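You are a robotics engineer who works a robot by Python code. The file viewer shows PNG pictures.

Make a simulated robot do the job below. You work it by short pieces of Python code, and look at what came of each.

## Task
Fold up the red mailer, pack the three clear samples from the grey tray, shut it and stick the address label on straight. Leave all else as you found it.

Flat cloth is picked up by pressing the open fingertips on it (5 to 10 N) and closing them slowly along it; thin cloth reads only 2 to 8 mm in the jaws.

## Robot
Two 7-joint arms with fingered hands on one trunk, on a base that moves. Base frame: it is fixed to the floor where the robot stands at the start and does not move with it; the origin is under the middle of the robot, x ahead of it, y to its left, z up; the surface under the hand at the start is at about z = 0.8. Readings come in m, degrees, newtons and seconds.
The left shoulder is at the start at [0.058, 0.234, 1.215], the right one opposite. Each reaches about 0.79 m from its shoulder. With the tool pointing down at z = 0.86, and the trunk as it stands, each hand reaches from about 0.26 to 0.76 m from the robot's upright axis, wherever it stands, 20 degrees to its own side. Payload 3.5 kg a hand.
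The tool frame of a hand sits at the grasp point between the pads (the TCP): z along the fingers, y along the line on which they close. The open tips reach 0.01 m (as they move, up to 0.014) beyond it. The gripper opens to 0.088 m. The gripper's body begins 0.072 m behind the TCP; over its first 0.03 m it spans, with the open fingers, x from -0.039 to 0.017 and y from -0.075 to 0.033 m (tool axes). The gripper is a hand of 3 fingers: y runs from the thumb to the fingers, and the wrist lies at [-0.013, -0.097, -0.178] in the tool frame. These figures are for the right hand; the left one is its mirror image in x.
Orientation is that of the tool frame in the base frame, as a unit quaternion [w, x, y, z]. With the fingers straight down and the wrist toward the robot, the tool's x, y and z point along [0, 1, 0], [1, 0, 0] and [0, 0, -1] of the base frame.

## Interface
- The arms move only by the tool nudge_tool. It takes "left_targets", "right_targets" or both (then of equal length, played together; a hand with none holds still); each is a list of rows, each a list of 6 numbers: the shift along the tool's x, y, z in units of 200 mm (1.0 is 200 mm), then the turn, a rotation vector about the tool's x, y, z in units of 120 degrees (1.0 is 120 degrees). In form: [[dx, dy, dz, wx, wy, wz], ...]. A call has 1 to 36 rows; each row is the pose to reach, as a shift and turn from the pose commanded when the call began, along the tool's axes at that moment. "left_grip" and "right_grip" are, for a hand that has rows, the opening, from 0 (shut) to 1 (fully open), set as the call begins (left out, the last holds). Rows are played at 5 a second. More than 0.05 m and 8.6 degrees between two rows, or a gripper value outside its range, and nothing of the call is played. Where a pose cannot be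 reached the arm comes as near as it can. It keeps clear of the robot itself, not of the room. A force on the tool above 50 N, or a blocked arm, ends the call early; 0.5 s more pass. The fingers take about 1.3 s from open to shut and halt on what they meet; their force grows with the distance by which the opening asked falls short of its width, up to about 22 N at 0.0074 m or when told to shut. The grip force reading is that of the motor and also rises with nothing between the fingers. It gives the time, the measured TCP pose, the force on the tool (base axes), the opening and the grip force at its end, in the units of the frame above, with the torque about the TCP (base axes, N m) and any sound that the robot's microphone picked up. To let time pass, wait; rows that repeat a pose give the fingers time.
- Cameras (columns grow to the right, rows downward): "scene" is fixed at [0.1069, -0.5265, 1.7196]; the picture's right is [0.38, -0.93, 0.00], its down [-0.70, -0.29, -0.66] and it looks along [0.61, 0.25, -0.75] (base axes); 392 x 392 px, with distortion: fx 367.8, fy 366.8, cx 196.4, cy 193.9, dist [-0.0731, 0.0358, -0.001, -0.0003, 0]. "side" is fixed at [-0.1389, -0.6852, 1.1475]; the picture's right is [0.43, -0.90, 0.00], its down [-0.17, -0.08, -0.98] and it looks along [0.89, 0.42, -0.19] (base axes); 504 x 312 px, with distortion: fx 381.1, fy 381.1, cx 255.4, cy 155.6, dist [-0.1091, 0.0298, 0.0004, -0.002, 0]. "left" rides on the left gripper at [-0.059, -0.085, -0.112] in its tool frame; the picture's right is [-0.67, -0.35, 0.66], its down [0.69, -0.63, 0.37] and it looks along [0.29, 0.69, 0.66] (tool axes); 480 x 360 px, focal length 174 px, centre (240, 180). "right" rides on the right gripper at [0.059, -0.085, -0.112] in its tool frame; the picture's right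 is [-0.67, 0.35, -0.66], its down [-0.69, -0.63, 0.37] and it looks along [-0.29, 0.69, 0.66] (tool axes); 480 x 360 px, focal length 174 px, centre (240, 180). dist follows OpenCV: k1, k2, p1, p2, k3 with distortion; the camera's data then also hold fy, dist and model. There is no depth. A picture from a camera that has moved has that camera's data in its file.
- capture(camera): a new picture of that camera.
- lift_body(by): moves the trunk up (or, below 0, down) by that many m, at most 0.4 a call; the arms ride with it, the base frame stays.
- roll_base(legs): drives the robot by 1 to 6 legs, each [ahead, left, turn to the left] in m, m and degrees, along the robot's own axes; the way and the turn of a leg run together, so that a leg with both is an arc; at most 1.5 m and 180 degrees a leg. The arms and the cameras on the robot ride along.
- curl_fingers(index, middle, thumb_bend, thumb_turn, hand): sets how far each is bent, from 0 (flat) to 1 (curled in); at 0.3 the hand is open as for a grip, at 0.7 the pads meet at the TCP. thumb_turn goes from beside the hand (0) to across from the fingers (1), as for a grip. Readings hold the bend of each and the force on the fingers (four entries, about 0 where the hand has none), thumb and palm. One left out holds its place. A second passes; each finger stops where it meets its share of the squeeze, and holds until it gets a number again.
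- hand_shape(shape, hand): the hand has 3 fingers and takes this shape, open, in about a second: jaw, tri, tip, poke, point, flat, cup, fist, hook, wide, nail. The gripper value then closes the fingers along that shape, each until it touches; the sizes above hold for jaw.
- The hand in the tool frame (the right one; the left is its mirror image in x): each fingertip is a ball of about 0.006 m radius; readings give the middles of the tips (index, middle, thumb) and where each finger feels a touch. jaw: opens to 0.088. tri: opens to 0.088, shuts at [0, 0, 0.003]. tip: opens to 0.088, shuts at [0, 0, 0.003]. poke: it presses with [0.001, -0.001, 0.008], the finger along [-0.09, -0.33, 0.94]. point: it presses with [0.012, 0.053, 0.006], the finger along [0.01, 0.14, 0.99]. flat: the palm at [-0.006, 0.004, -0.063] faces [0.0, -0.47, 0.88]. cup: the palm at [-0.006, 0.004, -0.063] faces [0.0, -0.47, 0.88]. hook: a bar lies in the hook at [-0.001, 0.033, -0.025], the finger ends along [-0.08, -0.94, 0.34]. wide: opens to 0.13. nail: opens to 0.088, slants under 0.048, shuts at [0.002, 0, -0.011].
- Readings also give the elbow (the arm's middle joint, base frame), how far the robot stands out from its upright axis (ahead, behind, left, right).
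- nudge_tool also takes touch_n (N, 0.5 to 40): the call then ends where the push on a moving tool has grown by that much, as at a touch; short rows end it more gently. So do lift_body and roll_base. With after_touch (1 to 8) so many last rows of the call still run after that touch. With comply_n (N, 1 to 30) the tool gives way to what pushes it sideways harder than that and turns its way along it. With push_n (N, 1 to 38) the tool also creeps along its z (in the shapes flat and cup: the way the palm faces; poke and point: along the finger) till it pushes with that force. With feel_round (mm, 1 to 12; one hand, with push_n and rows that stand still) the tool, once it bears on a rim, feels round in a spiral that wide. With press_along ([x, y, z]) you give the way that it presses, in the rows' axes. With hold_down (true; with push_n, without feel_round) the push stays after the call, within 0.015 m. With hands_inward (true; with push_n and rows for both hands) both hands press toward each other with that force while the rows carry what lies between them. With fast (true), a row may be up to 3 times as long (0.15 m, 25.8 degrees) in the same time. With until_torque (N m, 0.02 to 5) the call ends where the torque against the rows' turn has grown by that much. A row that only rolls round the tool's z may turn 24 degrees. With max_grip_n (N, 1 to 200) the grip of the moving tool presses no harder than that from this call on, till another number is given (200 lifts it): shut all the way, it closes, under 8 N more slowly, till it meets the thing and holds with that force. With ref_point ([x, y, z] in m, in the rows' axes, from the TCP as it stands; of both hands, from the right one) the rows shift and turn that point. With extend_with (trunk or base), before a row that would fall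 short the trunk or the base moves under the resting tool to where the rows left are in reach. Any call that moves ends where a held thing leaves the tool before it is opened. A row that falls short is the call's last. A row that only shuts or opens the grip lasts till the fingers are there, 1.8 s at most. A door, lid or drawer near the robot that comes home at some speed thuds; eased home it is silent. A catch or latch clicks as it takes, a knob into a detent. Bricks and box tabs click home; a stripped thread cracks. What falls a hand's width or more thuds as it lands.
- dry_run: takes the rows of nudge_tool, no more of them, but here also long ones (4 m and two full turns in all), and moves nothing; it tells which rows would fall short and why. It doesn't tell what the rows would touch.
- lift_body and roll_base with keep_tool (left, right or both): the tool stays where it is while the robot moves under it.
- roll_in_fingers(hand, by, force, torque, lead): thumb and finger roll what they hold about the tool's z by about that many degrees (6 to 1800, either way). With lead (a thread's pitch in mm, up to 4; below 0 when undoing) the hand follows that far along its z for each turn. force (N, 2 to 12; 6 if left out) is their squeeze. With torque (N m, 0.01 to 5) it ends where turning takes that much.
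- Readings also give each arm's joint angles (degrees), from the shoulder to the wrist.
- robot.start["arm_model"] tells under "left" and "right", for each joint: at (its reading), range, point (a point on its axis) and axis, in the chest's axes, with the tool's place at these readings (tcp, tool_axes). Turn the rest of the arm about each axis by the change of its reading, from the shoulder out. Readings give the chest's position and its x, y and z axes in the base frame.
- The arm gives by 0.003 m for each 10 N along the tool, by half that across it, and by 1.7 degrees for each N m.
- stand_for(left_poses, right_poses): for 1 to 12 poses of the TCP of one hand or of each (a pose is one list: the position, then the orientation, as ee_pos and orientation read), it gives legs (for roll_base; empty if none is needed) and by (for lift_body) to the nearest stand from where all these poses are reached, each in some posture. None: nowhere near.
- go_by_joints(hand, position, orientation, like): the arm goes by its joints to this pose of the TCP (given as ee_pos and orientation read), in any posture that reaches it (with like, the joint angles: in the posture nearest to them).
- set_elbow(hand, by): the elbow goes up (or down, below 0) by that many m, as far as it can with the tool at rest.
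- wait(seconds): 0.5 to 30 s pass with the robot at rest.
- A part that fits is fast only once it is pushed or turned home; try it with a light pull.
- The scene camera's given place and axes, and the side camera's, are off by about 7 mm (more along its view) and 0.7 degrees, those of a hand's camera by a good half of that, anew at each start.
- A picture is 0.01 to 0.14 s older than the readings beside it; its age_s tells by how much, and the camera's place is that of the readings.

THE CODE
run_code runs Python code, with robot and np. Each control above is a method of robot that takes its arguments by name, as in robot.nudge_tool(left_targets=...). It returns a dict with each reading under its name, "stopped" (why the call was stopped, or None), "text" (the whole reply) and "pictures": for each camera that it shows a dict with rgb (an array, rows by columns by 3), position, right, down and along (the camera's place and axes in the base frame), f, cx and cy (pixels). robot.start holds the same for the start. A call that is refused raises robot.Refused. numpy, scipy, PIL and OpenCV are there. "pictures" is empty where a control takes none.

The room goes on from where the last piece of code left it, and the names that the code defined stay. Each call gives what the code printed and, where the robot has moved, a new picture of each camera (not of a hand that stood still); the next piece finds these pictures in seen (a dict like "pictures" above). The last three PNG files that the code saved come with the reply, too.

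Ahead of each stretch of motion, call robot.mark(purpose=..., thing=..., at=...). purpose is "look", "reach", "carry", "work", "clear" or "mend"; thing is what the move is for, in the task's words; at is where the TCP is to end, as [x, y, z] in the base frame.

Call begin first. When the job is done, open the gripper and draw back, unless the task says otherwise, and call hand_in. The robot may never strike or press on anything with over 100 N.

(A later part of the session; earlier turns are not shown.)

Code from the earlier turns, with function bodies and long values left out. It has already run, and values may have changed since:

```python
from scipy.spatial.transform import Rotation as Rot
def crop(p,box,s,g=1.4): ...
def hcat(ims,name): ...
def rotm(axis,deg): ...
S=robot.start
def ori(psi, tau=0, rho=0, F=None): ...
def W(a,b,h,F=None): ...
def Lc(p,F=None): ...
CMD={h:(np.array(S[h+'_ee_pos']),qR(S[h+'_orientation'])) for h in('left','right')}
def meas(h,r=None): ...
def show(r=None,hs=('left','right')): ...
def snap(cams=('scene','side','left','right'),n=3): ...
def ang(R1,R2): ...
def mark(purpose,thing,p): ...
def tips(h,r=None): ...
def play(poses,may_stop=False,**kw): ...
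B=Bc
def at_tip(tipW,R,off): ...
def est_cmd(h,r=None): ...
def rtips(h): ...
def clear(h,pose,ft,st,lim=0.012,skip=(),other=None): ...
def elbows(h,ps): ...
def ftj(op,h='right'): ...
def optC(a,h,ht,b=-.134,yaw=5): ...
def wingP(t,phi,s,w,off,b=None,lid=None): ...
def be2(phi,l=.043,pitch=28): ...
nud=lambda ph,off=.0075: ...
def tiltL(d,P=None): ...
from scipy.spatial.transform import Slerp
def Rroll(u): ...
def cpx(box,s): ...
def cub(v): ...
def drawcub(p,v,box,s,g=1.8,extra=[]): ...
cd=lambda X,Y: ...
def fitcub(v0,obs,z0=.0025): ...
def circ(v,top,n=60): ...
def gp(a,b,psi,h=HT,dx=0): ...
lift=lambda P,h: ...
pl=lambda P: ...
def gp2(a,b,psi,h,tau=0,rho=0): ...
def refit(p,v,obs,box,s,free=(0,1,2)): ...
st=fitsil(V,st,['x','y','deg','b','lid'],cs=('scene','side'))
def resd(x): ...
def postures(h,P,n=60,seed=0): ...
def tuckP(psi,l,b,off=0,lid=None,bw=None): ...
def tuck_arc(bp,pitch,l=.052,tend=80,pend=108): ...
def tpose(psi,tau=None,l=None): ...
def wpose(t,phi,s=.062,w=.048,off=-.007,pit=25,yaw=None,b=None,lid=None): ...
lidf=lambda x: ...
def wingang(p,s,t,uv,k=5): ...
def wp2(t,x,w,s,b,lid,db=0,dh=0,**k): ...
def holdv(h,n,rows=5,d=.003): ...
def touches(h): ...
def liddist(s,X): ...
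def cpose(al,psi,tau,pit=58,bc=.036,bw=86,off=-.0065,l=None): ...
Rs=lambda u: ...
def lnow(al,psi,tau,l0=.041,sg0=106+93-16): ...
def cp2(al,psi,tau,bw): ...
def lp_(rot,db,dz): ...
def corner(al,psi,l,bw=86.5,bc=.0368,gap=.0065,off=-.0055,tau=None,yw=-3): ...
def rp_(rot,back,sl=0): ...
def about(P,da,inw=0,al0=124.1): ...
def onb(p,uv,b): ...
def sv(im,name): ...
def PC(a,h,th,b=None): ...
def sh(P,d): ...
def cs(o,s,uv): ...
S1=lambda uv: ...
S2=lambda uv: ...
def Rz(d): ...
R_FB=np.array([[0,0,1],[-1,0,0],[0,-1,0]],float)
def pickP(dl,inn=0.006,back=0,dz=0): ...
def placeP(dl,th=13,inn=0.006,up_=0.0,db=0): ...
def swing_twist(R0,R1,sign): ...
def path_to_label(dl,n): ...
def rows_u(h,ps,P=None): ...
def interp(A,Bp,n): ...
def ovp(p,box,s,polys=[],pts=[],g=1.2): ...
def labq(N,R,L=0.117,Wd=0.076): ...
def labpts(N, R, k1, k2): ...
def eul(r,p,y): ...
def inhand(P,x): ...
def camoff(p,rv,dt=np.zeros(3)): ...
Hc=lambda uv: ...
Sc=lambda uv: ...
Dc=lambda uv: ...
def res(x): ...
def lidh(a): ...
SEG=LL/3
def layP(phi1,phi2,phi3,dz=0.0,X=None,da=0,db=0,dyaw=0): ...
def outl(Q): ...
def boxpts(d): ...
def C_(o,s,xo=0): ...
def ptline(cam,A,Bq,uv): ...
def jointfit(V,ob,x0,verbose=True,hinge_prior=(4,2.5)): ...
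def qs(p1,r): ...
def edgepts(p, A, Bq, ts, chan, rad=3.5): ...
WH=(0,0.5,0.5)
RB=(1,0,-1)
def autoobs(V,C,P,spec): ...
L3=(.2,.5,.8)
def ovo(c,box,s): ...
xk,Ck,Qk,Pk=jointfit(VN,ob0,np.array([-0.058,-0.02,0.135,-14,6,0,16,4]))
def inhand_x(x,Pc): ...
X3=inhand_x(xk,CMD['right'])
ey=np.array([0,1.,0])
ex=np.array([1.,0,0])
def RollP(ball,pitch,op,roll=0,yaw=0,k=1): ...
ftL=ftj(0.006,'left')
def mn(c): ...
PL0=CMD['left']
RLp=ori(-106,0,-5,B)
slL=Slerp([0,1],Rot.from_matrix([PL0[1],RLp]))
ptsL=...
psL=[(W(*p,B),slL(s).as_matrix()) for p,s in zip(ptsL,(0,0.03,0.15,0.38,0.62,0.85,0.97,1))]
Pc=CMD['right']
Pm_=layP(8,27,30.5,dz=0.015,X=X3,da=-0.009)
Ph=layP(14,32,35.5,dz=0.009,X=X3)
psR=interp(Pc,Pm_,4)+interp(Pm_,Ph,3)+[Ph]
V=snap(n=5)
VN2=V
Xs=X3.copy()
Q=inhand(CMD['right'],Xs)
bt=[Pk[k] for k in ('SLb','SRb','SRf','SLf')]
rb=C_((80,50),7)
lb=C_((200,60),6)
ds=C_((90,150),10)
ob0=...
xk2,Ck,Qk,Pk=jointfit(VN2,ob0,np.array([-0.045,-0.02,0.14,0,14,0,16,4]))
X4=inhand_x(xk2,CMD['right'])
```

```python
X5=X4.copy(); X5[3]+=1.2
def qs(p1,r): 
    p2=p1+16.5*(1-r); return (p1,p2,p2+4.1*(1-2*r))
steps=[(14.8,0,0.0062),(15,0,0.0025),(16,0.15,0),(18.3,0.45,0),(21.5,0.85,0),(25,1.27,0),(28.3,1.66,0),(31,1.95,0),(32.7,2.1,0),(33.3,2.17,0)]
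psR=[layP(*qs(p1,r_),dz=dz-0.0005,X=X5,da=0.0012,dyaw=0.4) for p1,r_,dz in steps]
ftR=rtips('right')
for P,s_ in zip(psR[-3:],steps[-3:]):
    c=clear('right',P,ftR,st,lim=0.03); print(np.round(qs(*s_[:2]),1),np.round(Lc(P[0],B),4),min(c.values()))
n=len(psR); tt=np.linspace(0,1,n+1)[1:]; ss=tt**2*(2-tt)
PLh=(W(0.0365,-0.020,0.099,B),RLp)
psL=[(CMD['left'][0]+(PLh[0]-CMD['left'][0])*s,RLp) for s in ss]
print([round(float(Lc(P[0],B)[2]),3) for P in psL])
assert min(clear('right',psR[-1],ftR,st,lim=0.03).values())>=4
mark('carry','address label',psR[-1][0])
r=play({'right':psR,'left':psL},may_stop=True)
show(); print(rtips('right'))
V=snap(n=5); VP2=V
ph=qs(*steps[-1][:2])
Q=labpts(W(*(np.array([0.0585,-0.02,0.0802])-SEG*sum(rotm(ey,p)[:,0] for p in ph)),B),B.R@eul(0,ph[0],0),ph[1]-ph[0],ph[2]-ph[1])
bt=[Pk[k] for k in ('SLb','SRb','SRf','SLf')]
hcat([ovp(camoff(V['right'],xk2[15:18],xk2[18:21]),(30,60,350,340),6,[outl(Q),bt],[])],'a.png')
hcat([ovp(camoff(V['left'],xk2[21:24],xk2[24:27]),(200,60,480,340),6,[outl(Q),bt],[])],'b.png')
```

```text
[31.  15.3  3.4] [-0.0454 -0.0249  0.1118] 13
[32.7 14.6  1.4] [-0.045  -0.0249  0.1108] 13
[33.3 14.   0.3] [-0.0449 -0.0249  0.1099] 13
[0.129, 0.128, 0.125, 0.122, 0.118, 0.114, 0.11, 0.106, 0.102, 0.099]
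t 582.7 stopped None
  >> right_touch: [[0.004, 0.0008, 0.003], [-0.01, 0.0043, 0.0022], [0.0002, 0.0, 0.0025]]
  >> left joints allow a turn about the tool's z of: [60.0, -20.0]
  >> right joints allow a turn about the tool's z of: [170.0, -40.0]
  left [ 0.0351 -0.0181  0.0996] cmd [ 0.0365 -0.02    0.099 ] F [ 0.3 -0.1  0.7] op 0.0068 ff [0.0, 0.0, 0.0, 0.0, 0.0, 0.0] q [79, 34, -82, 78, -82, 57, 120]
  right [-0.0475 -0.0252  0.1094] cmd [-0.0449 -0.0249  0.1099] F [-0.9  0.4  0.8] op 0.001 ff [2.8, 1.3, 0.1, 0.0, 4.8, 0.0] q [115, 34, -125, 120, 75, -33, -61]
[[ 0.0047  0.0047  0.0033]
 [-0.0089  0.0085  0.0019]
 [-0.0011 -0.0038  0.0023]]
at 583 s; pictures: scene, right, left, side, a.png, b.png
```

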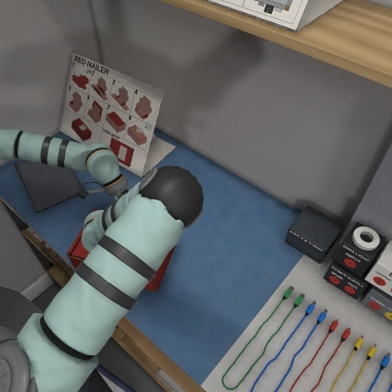

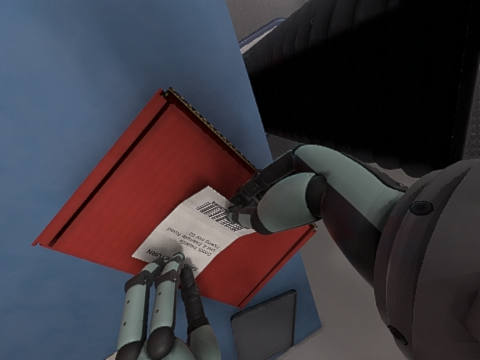

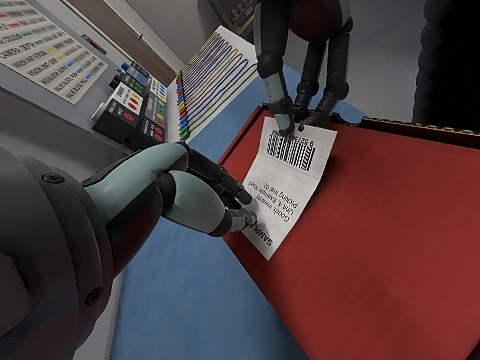

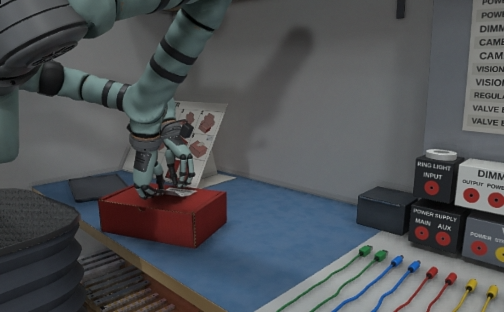

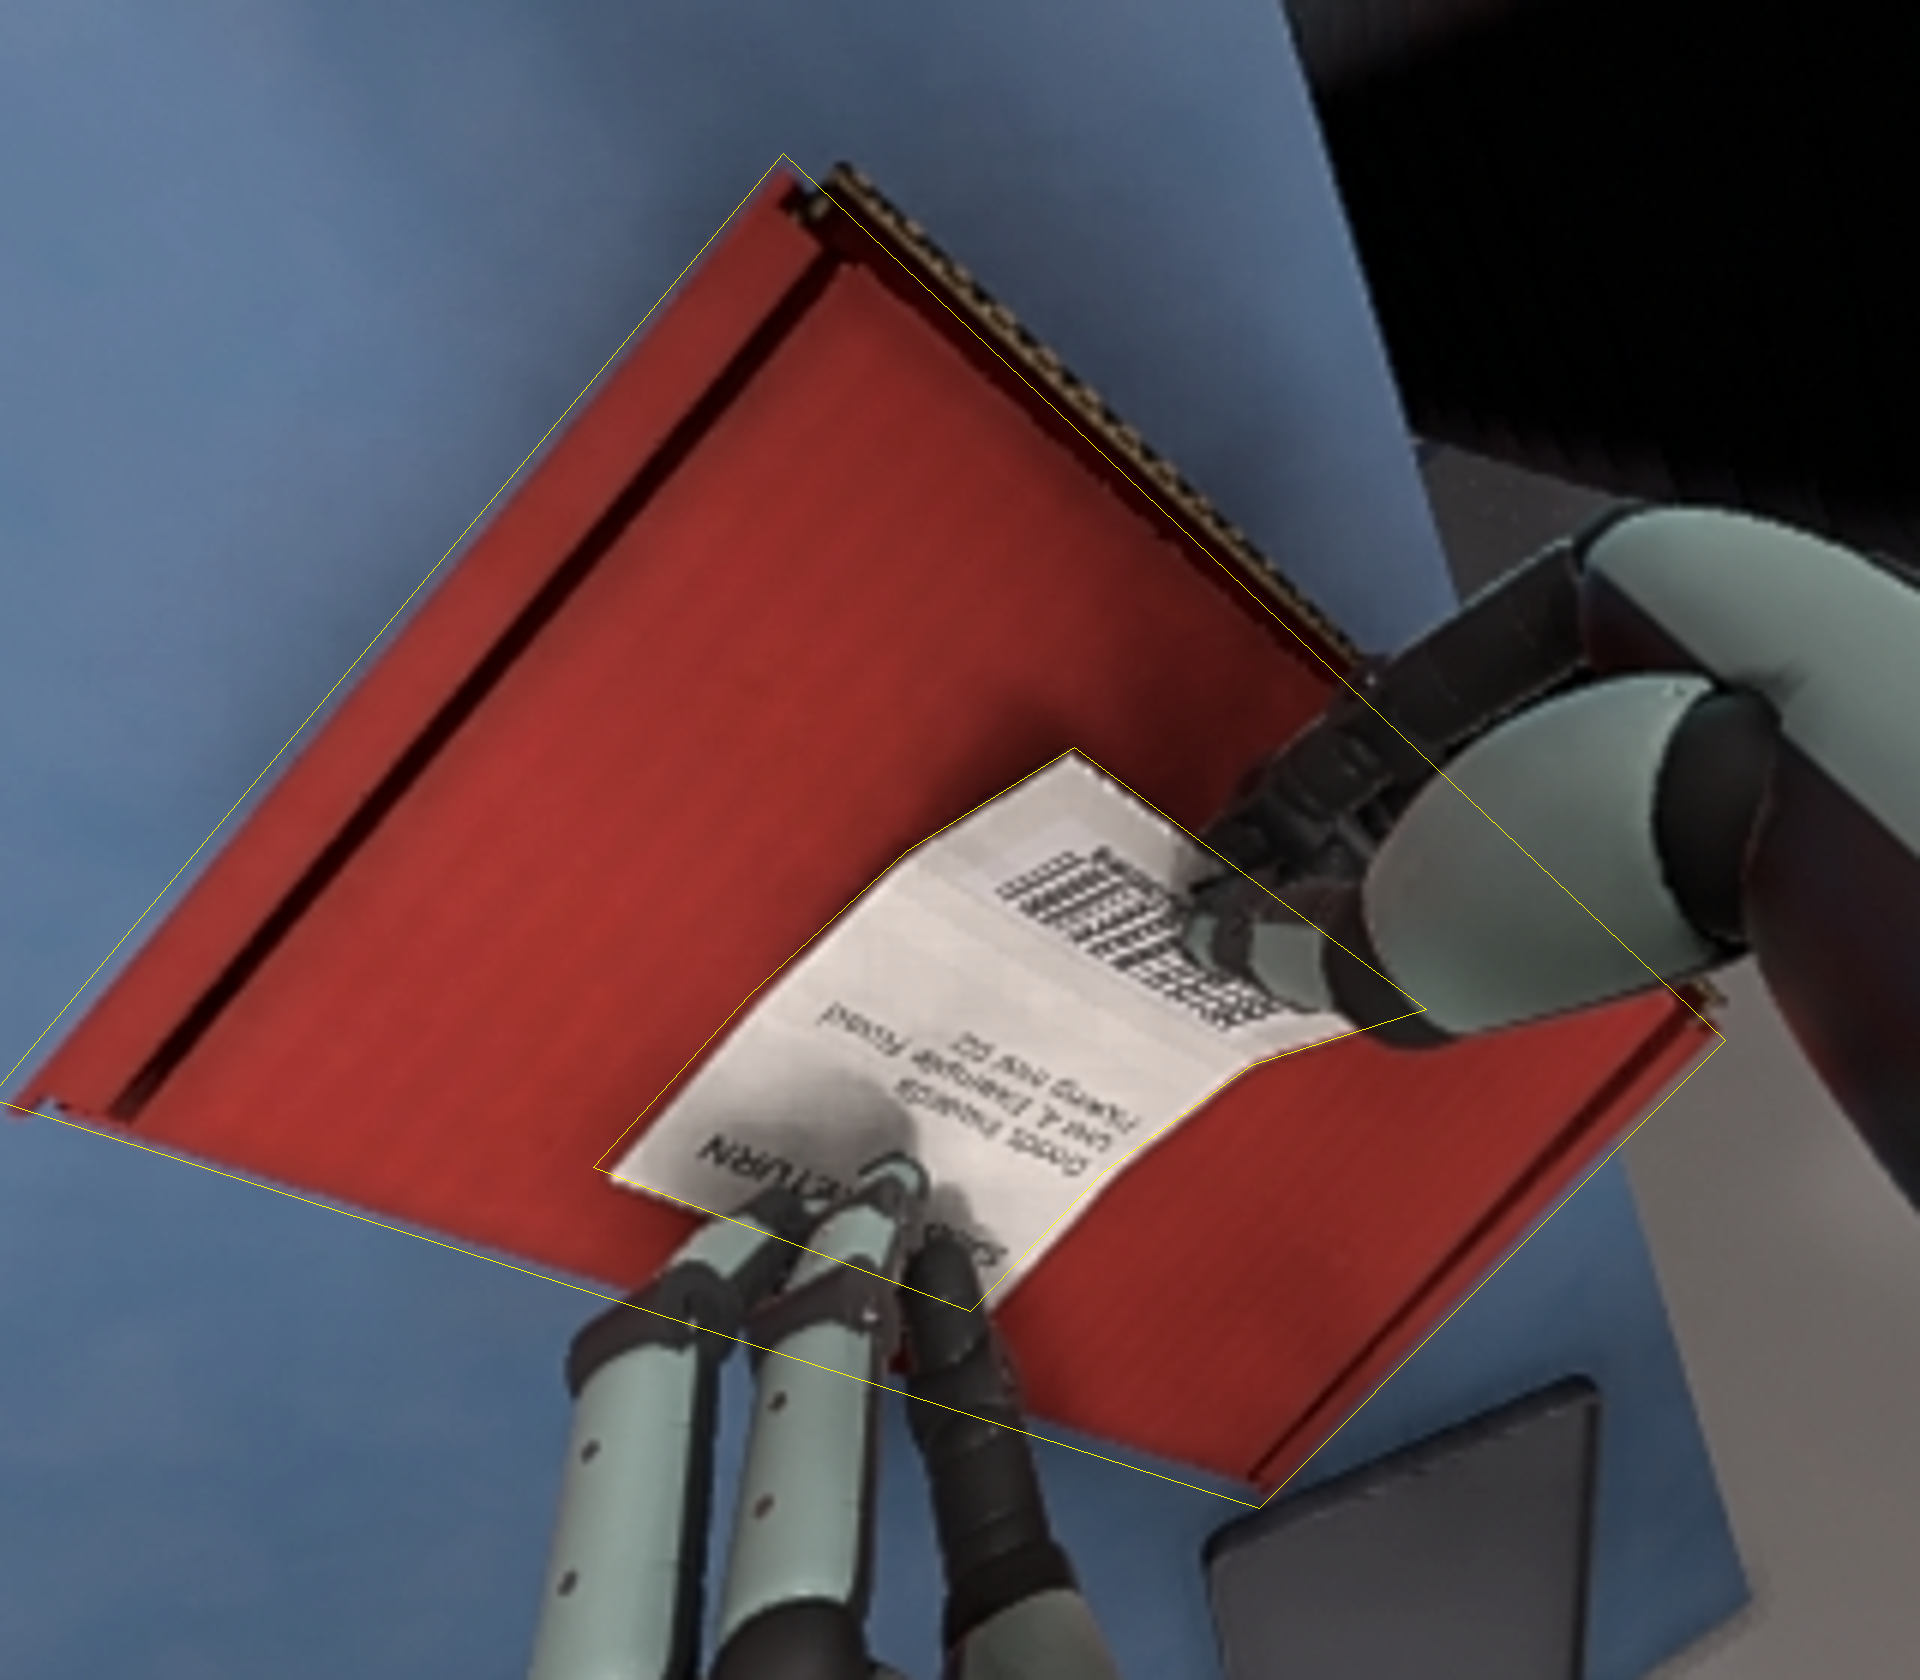

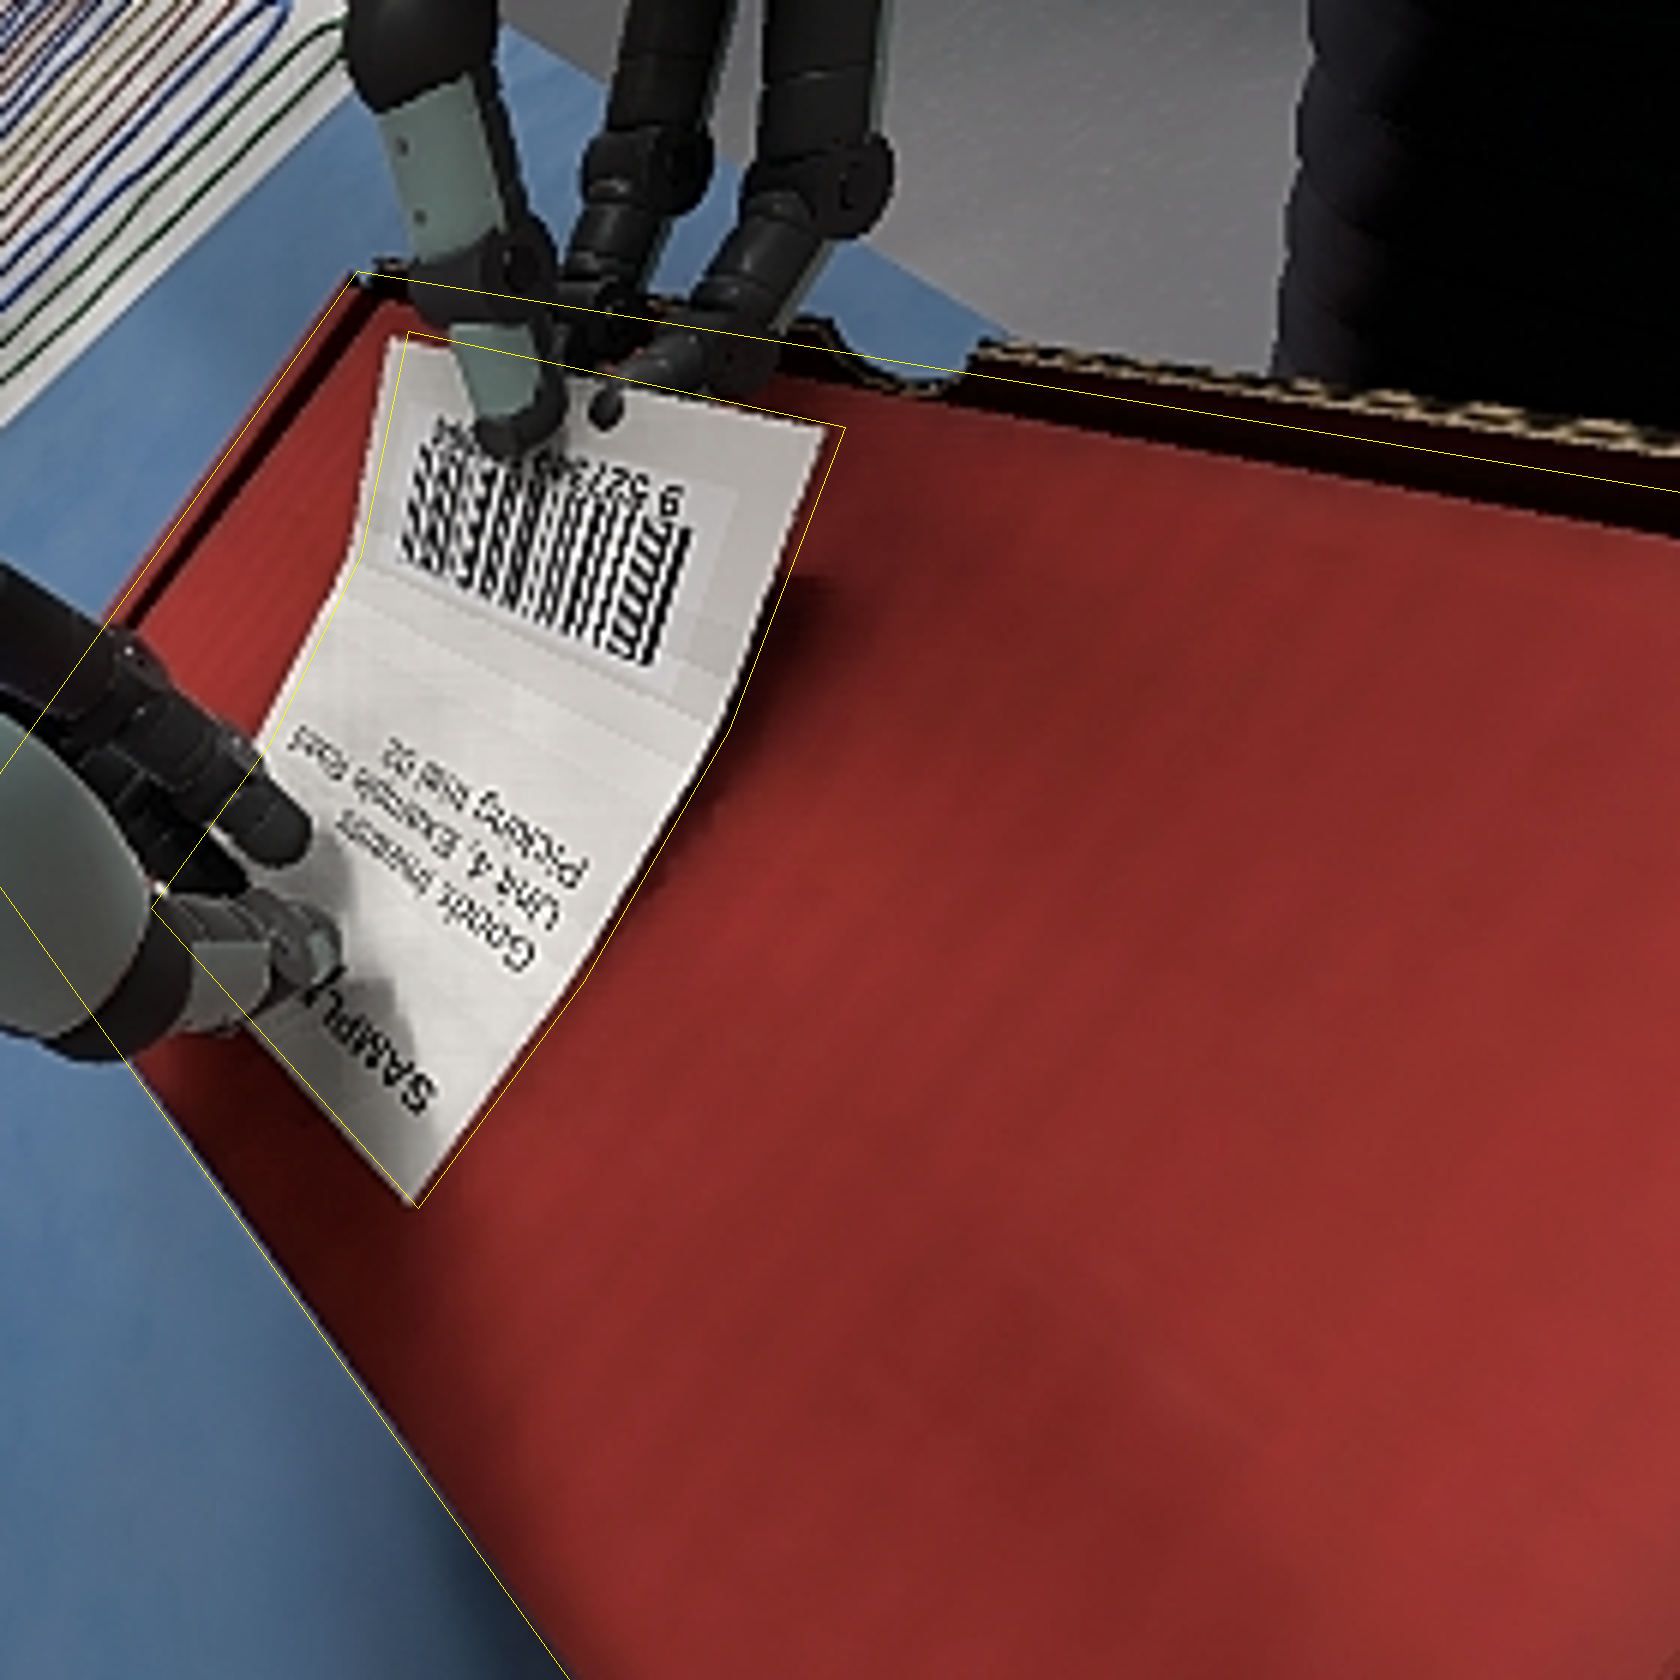

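```python
spec=[('right',('3R','2R'),L3,WH,5),('right',('2R','1R'),L3,WH,4),('right',('1R','0R'),L3,WH,4),('right',('0R','0L'),(.08,.18,.28),WH,4),('right',('3R','3L'),(.08,.14,.2),WH,4),('right',('3L','2L'),(.35,.55,.8),WH,5),('right',('2L','1L'),L3,WH,4),('right',('1L','0L'),(.2,.4),WH,4),
('right',('SRb','SRf'),np.linspace(.1,.9,6),RB,5),('right',('LRb','LLb'),(.05,.1,.15,.2,.75,.82,.9),RB,5),('right',('SLb','SLf'),np.linspace(.1,.85,6),RB,4),('right',('LRf','LLf'),(.05,.12,.2,.27,.35),(1,0,0),3),
('left',('3L','2L'),L3,WH,5),('left',('2L','1L'),L3,WH,5),('left',('1L','0L'),L3,WH,5),('left',('0L','0R'),(.08,.16,.25),WH,3),('left',('0R','1R'),L3,WH,4),('left',('1R','2R'),L3,WH,4),('left',('3L','3R'),(.06,.14,.22,.3),WH,4),
('left',('SRb','SRf'),(.45,.55,.65,.75,.85),RB,4),('left',('LRb','LLb'),np.linspace(.52,.72,6),RB,4),('left',('LRf','LLf'),np.linspace(.52,.9,6),(1,0,0),4)]
def autofit(V,spec,xprev,Q,x0,hp):
    Cc={'right':camoff(V['right'],xprev[15:18],xprev[18:21]),'left':camoff(V['left'],xprev[21:24],xprev[24:27]),'scene':V['scene'],'side':V['side']}
    Pp=boxpts(xprev[8:15])
    for i in range(4): Pp[f'{i}L']=Q[i,0]; Pp[f'{i}R']=Q[i,1]
    ob=autoobs(V,Cc,Pp,spec); x,C,Qn,P=jointfit(V,ob,x0,verbose=False,hinge_prior=hp)
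    ob=autoobs(V,C,P,[(c,k,t,ch,2.5) for c,k,t,ch,_ in spec]); x,C,Qn,P=jointfit(V,ob,x[:8],verbose=False,hinge_prior=hp)
    rs=[ptline(C[c],P[k[0]],P[k[1]],uv) for c,k,uv,w in ob]
    print('label',np.round(x[:8],4),'rms',np.round(np.std(rs),2),'max',np.round(np.abs(rs).max(),1),'n',len(rs)); print(np.round([[Lc(p,B) for p in r_] for r_ in Qn],4).tolist())
    return x,C,Qn,P,ob
x0=np.r_[Lc((Q[0,0]+Q[0,1])/2,B),0,ph[0],0,ph[1]-ph[0],ph[2]-ph[1]]
xm,Cg,Qg,Pg_,ob=autofit(VP2,spec,xk2,Q,x0,(-14,8))
hcat([ovo('right',(30,60,350,340),3),ovo('left',(200,60,480,340),3)],'a.png')
```

```text
label [ -0.0503  -0.0205   0.112    0.0255  35.6089   0.8439 -24.064   -9.5764] rms 0.33 max 2.0 n 85
[[[-0.0509, 0.0175, 0.112], [-0.0498, -0.0585, 0.112]], [[-0.0192, 0.018, 0.0893], [-0.0181, -0.058, 0.0893]], [[0.019, 0.0185, 0.0815], [0.0201, -0.0575, 0.0814]], [[0.058, 0.0191, 0.0801], [0.0591, -0.0569, 0.0801]]]
at 583 s; pictures: a.png
```

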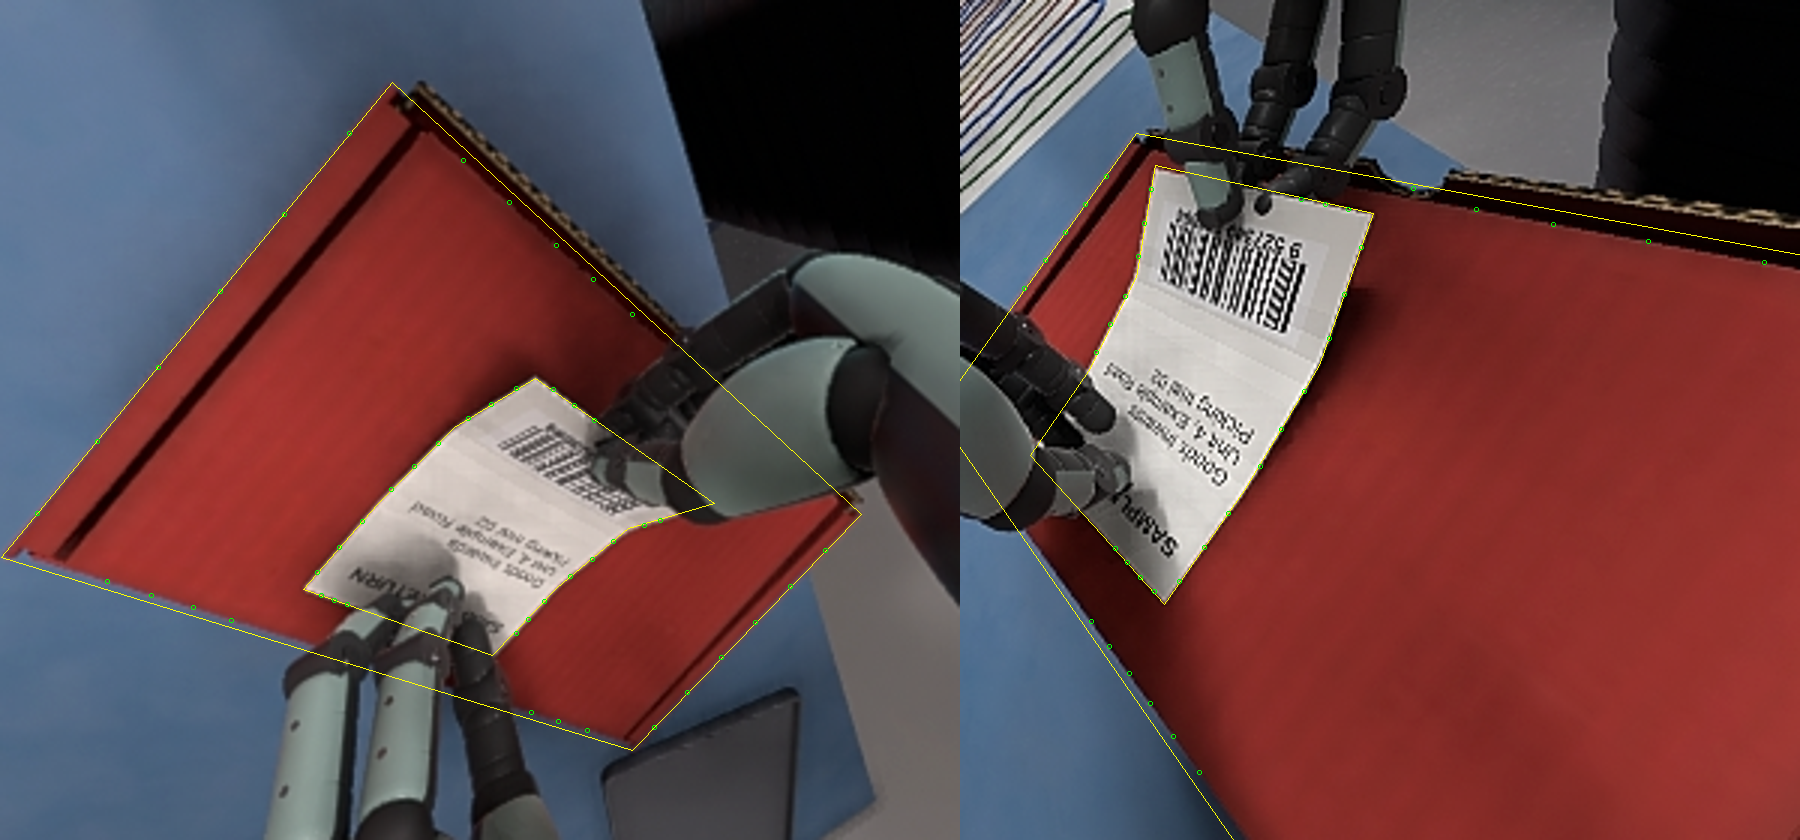

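```python
PLp=(W(0.0365,-0.020,0.0905,B),RLp)
mark('work','address label',PLp[0])
r=play({'left':[(W(0.0365,-0.020,h_,B),RLp) for h_ in (0.094,0.0905)]},may_stop=True)
show(hs=('left',))
holdv('left',10,rows=6)
show(); print([np.round(Lc(t,B),4) for t in tips('left')],[np.round(Lc(t,B),4) for t in tips('right')])
print([l for l in S.items() if 'sound' in l[0] or 'heard' in l[0]])
V=snap(n=4); VQ2=V
xm2,Cg,Qg,Pg_,ob=autofit(VQ2,spec,xm,Qg,xm[:8],(-12,8))
hcat([ovo('right',(110,150,310,310),5),ovo('left',(200,90,380,280),5)],'a.png')
```

```text
t 583.5 stopped None
  >> left_touch: [-, [0.0122, 0.0076, 0.0103], -]
  >> right_touch: [[0.0034, 0.0003, 0.003], [-0.0099, 0.0028, 0.0018], [-0.0006, -0.0002, 0.0022]]
  >> left joints allow a turn about the tool's z of: [50.0, -20.0]
  left [ 0.0349 -0.0203  0.0903] cmd [ 0.0365 -0.02    0.0905] F [ 0.4 -0.4  1.2] op 0.0068 ff [0.0, 0.7, 0.1, 0.0, 0.1, 0.1] q [78, 34, -82, 77, -82, 56, 119]
t 585.0 stopped None
  >> left_mean force: [-0.92, -0.75, 11.8]
  >> left_still pressing with: 10
  >> left_touch: [-, [0.0132, 0.0065, 0.0086], [0.0042, -0.0108, 0.009]]
  >> right_mean force: [0.3, -0.19, -0.1]
  >> right_touch: [[0.0039, -0.0002, 0.0022], [-0.0115, 0.0038, 0.0019], [-0.0008, -0.0004, 0.0034]]
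  >> left joints allow a turn about the tool's z of: [50.0, -20.0]
  left [ 0.0353 -0.0213  0.0904] cmd [ 0.0351 -0.0212  0.0872] F [ 0.1  0.5 10.7] op 0.0031 ff [0.0, 5.6, 0.0, 0.0, 5.3, 0.0] q [78, 33, -82, 76, -82, 57, 118]
  right [-0.048  -0.0257  0.1089] cmd [-0.0449 -0.0249  0.1099] F [-0.2 -0.7 -0.9] op 0.001 ff [3.1, 1.3, 0.0, 0.1, 4.9, 0.0] q [115, 34, -125, 120, 75, -33, -61]
[array([ 0.0273, -0.0289,  0.0863]), array([ 0.0412, -0.0316,  0.0868]), array([ 0.0375, -0.0125,  0.0877])] [array([-0.0489, -0.029 ,  0.1023]), array([-0.0515, -0.0151,  0.1034]), array([-0.0437, -0.0252,  0.1104])]
[]
label [ -0.051   -0.0209   0.1111   0.1154  31.8977   0.8153 -16.155  -14.8289] rms 0.34 max 1.6 n 83
[[[-0.0515, 0.0171, 0.1112], [-0.0505, -0.0589, 0.111]], [[-0.0184, 0.0175, 0.0905], [-0.0174, -0.0584, 0.0904]], [[0.0192, 0.0181, 0.08], [0.0202, -0.0579, 0.0798]], [[0.0582, 0.0186, 0.0793], [0.0592, -0.0574, 0.0792]]]
at 585 s; pictures: scene, left, side, a.png
```

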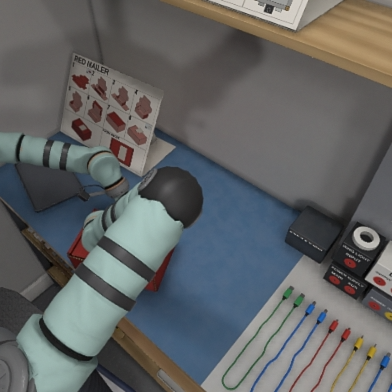

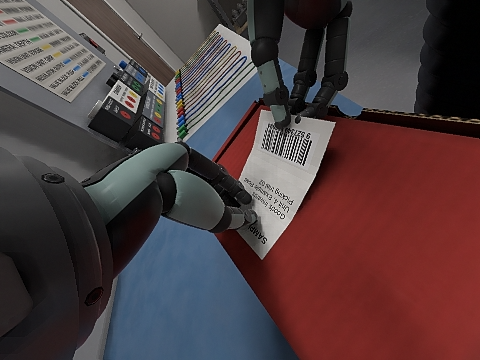

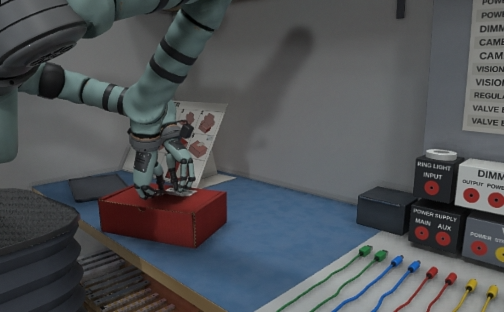

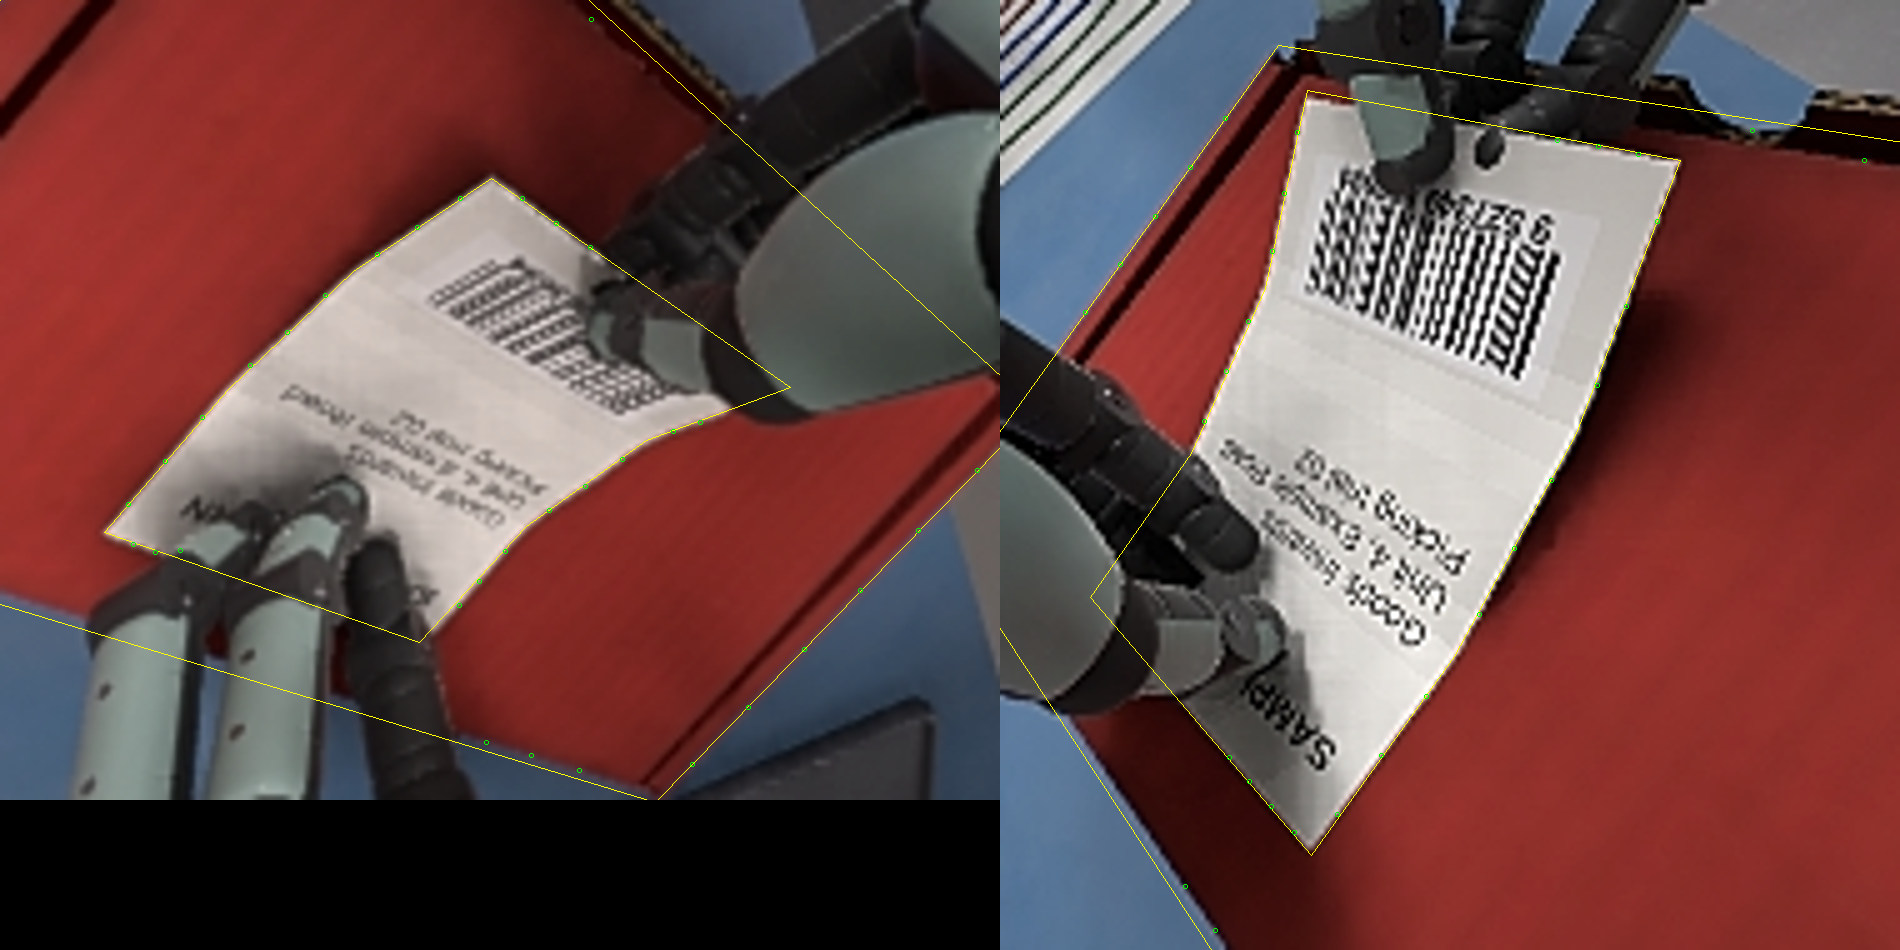

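```python
Pc=CMD['right']; Rh=B.R.T@Pc[1]@R_FB.T
e0=Rot.from_matrix(Rh).as_euler('ZYX',degrees=True); print('yaw,pitch,roll',e0, 'ball cmd',Lc(Pc[0]+Pc[1]@rtips('right')[1],B), S['right_elbow'])
H2=np.array([0.0197,0.080]); OFF=np.array([0.002,0.0,0.0003])  # commanded minus true ball
def ballat(d,e,b=-0.0145): return np.array([H2[0]-d*np.cos(np.radians(e)),b,H2[1]+d*np.sin(np.radians(e))])+OFF
def rollpath(p_end,roll_end,yaw_end,op_end=0.035):
    T=[(0.0725,17.8,0.012,0.04),(0.0725,15,0.025,0.16),(0.073,12.5,op_end,0.34),(0.0737,11,op_end,0.55),(0.0745,10,op_end,0.75),(0.0752,9.5,op_end,0.91),(0.0757,9.3,op_end,1.0)]
    return [(RollP(ballat(d,e),e0[1]+(p_end-e0[1])*s,op,roll=e0[2]+(roll_end-e0[2])*s,yaw=e0[0]+(yaw_end-e0[0])*s),op) for d,e,op,s in T]
PLn=meas('left')
for pe,re,ye in ((70,e0[2],e0[0]),(70,0,0),(70,0,-12),(70,10,0),(66,-5,0)):
    pp=rollpath(pe,re,ye); ps=[p for p,_ in pp]
    el=elbows('right',ps)
    print(pe,re,ye,'q',np.round(el[0][1]),np.round(el[-1][1]),'j6',[int(x[1][5]) for x in el],mn(clear('left',PLn,ftL,st,lim=0.05,other=(ps[-1],ftj(0.035)))),[min(clear('right',p,ftj(op),st,lim=0.03).values()) for p,op in pp])
```

```text
yaw,pitch,roll [ 7.3100859  40.57657657 16.79079338] ball cmd [-0.0484 -0.0142  0.1045] [0.4002, -0.3713, 1.323]
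70 16.790793378696158 7.310085897287499 q [ 116.   33. -126.  118.   81.  -30.  -67.] [ 107.   29. -116.   91.  149.  -64. -111.] j6 [-29, -26, -33, -43, -52, -59, -63] ('palm/otherhand', 16) [12, 9, 6, 4, 4, 3, 3]
70 0 0 q [ 117.   33. -126.  118.   81.  -30.  -67.] [ 110.   24. -118.   89.  149.  -69. -112.] j6 [-30, -28, -35, -46, -56, -64, -68] ('palm/otherhand', 18) [12, 9, 7, 6, 5, 5, 5]
70 0 -12 q [ 116.   33. -126.  118.   81.  -31.  -66.] [ 109.   26. -118.   90.  149.  -66. -104.] j6 [-30, -28, -35, -45, -54, -61, -65] ('palm/otherhand', 18) [12, 9, 7, 6, 5, 5, 5]
70 10 0 q [ 116.   33. -126.  118.   81.  -30.  -67.] [ 108.   28. -117.   91.  149.  -64. -109.] j6 [-30, -27, -34, -43, -53, -60, -64] ('palm/otherhand', 17) [12, 9, 6, 5, 4, 4, 4]
66 -5 0 q [ 116.   33. -126.  118.   80.  -31.  -66.] [ 112.   23. -120.   93.  143.  -65. -112.] j6 [-30, -28, -34, -44, -53, -61, -64] ('palm/otherhand', 25) [12, 9, 7, 6, 5, 5, 5]
at 585 s; pictures: none, as the robot has not moved
```

```python
pp=rollpath(70,5,0); ps=[p for p,_ in pp]
allp=[CMD['right']]+ps
print([round(ang(allp[i][1],allp[i+1][1]),1) for i in range(len(ps))],[np.round(Lc(p[0],B),4).tolist() for p in allp])
pull=[sh(ps[-1],B.R@np.array([-d,0,d*0.2])) for d in (0.005,0.01,0.02)]
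t=robot.dry_run(right_targets=rows_u('right',ps+pull))['text']; print(t)
assert t.startswith('every row')
mark('clear','address label',ps[-1][0])
r=play({'right':ps},right_grip=0.4,max_grip_n=200,touch_n=4,may_stop=True)
show(); print([np.round(Lc(t,B),4) for t in tips('right')], rtips('right'))
V=snap(n=4); VR=V
hcat([crop(V['right'],(60,80,380,340),6,1.2)],'a.png'); hcat([crop(V['left'],(190,60,400,280),7,1.2)],'b.png'); hcat([crop(V['side'],(90,140,240,255),9,1.4)],'c.png')
```

```text
[np.float64(1.2), np.float64(3.7), np.float64(5.5), np.float64(6.4), np.float64(6.0), np.float64(4.8), np.float64(2.7)] [[-0.0449, -0.0249, 0.1099], [-0.0421, -0.026, 0.1112], [-0.038, -0.0269, 0.1121], [-0.0342, -0.0272, 0.1117], [-0.0336, -0.0266, 0.1087], [-0.0331, -0.0261, 0.106], [-0.0328, -0.0257, 0.1041], [-0.0328, -0.0255, 0.1031]]
every row is in reach
right fingertips at the last pose, as now bent (base frame): [[0.487, -0.165, 0.903], [0.483, -0.151, 0.903], [0.494, -0.159, 0.907]]
t 586.9 stopped None
  >> left_still pressing with: 10
  >> left_touch: [-, [0.0131, 0.0053, 0.0085], -]
  >> right joints allow a turn about the tool's z of: [280.0, -190.0]
  left [ 0.0349 -0.021   0.0906] cmd [ 0.0351 -0.0212  0.0872] F [-2.1  1.3 10.6] op 0.0067 ff [0.0, 10.8, 0.1, 0.0, 0.1, 0.0] q [78, 33, -82, 76, -82, 56, 118]
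  right [-0.0348 -0.0245  0.1024] cmd [-0.0328 -0.0255  0.1031] F [0.6 0.8 0.1] op 0.0368 ff [0.0, 0.0, 0.1, 0.0, 0.0, 0.0] q [108, 27, -115, 91, 146, -68, -108]
[array([-0.0566, -0.0274,  0.0897]), array([-0.0572, -0.0124,  0.0902]), array([-0.0126, -0.0268,  0.1079])] [[ 0.0051  0.0244  0.0046]
 [-0.0098  0.0262  0.0039]
 [ 0.0003 -0.0229  0.0023]]
at 587 s; pictures: scene, right, left, side, a.png, b.png, c.png
```

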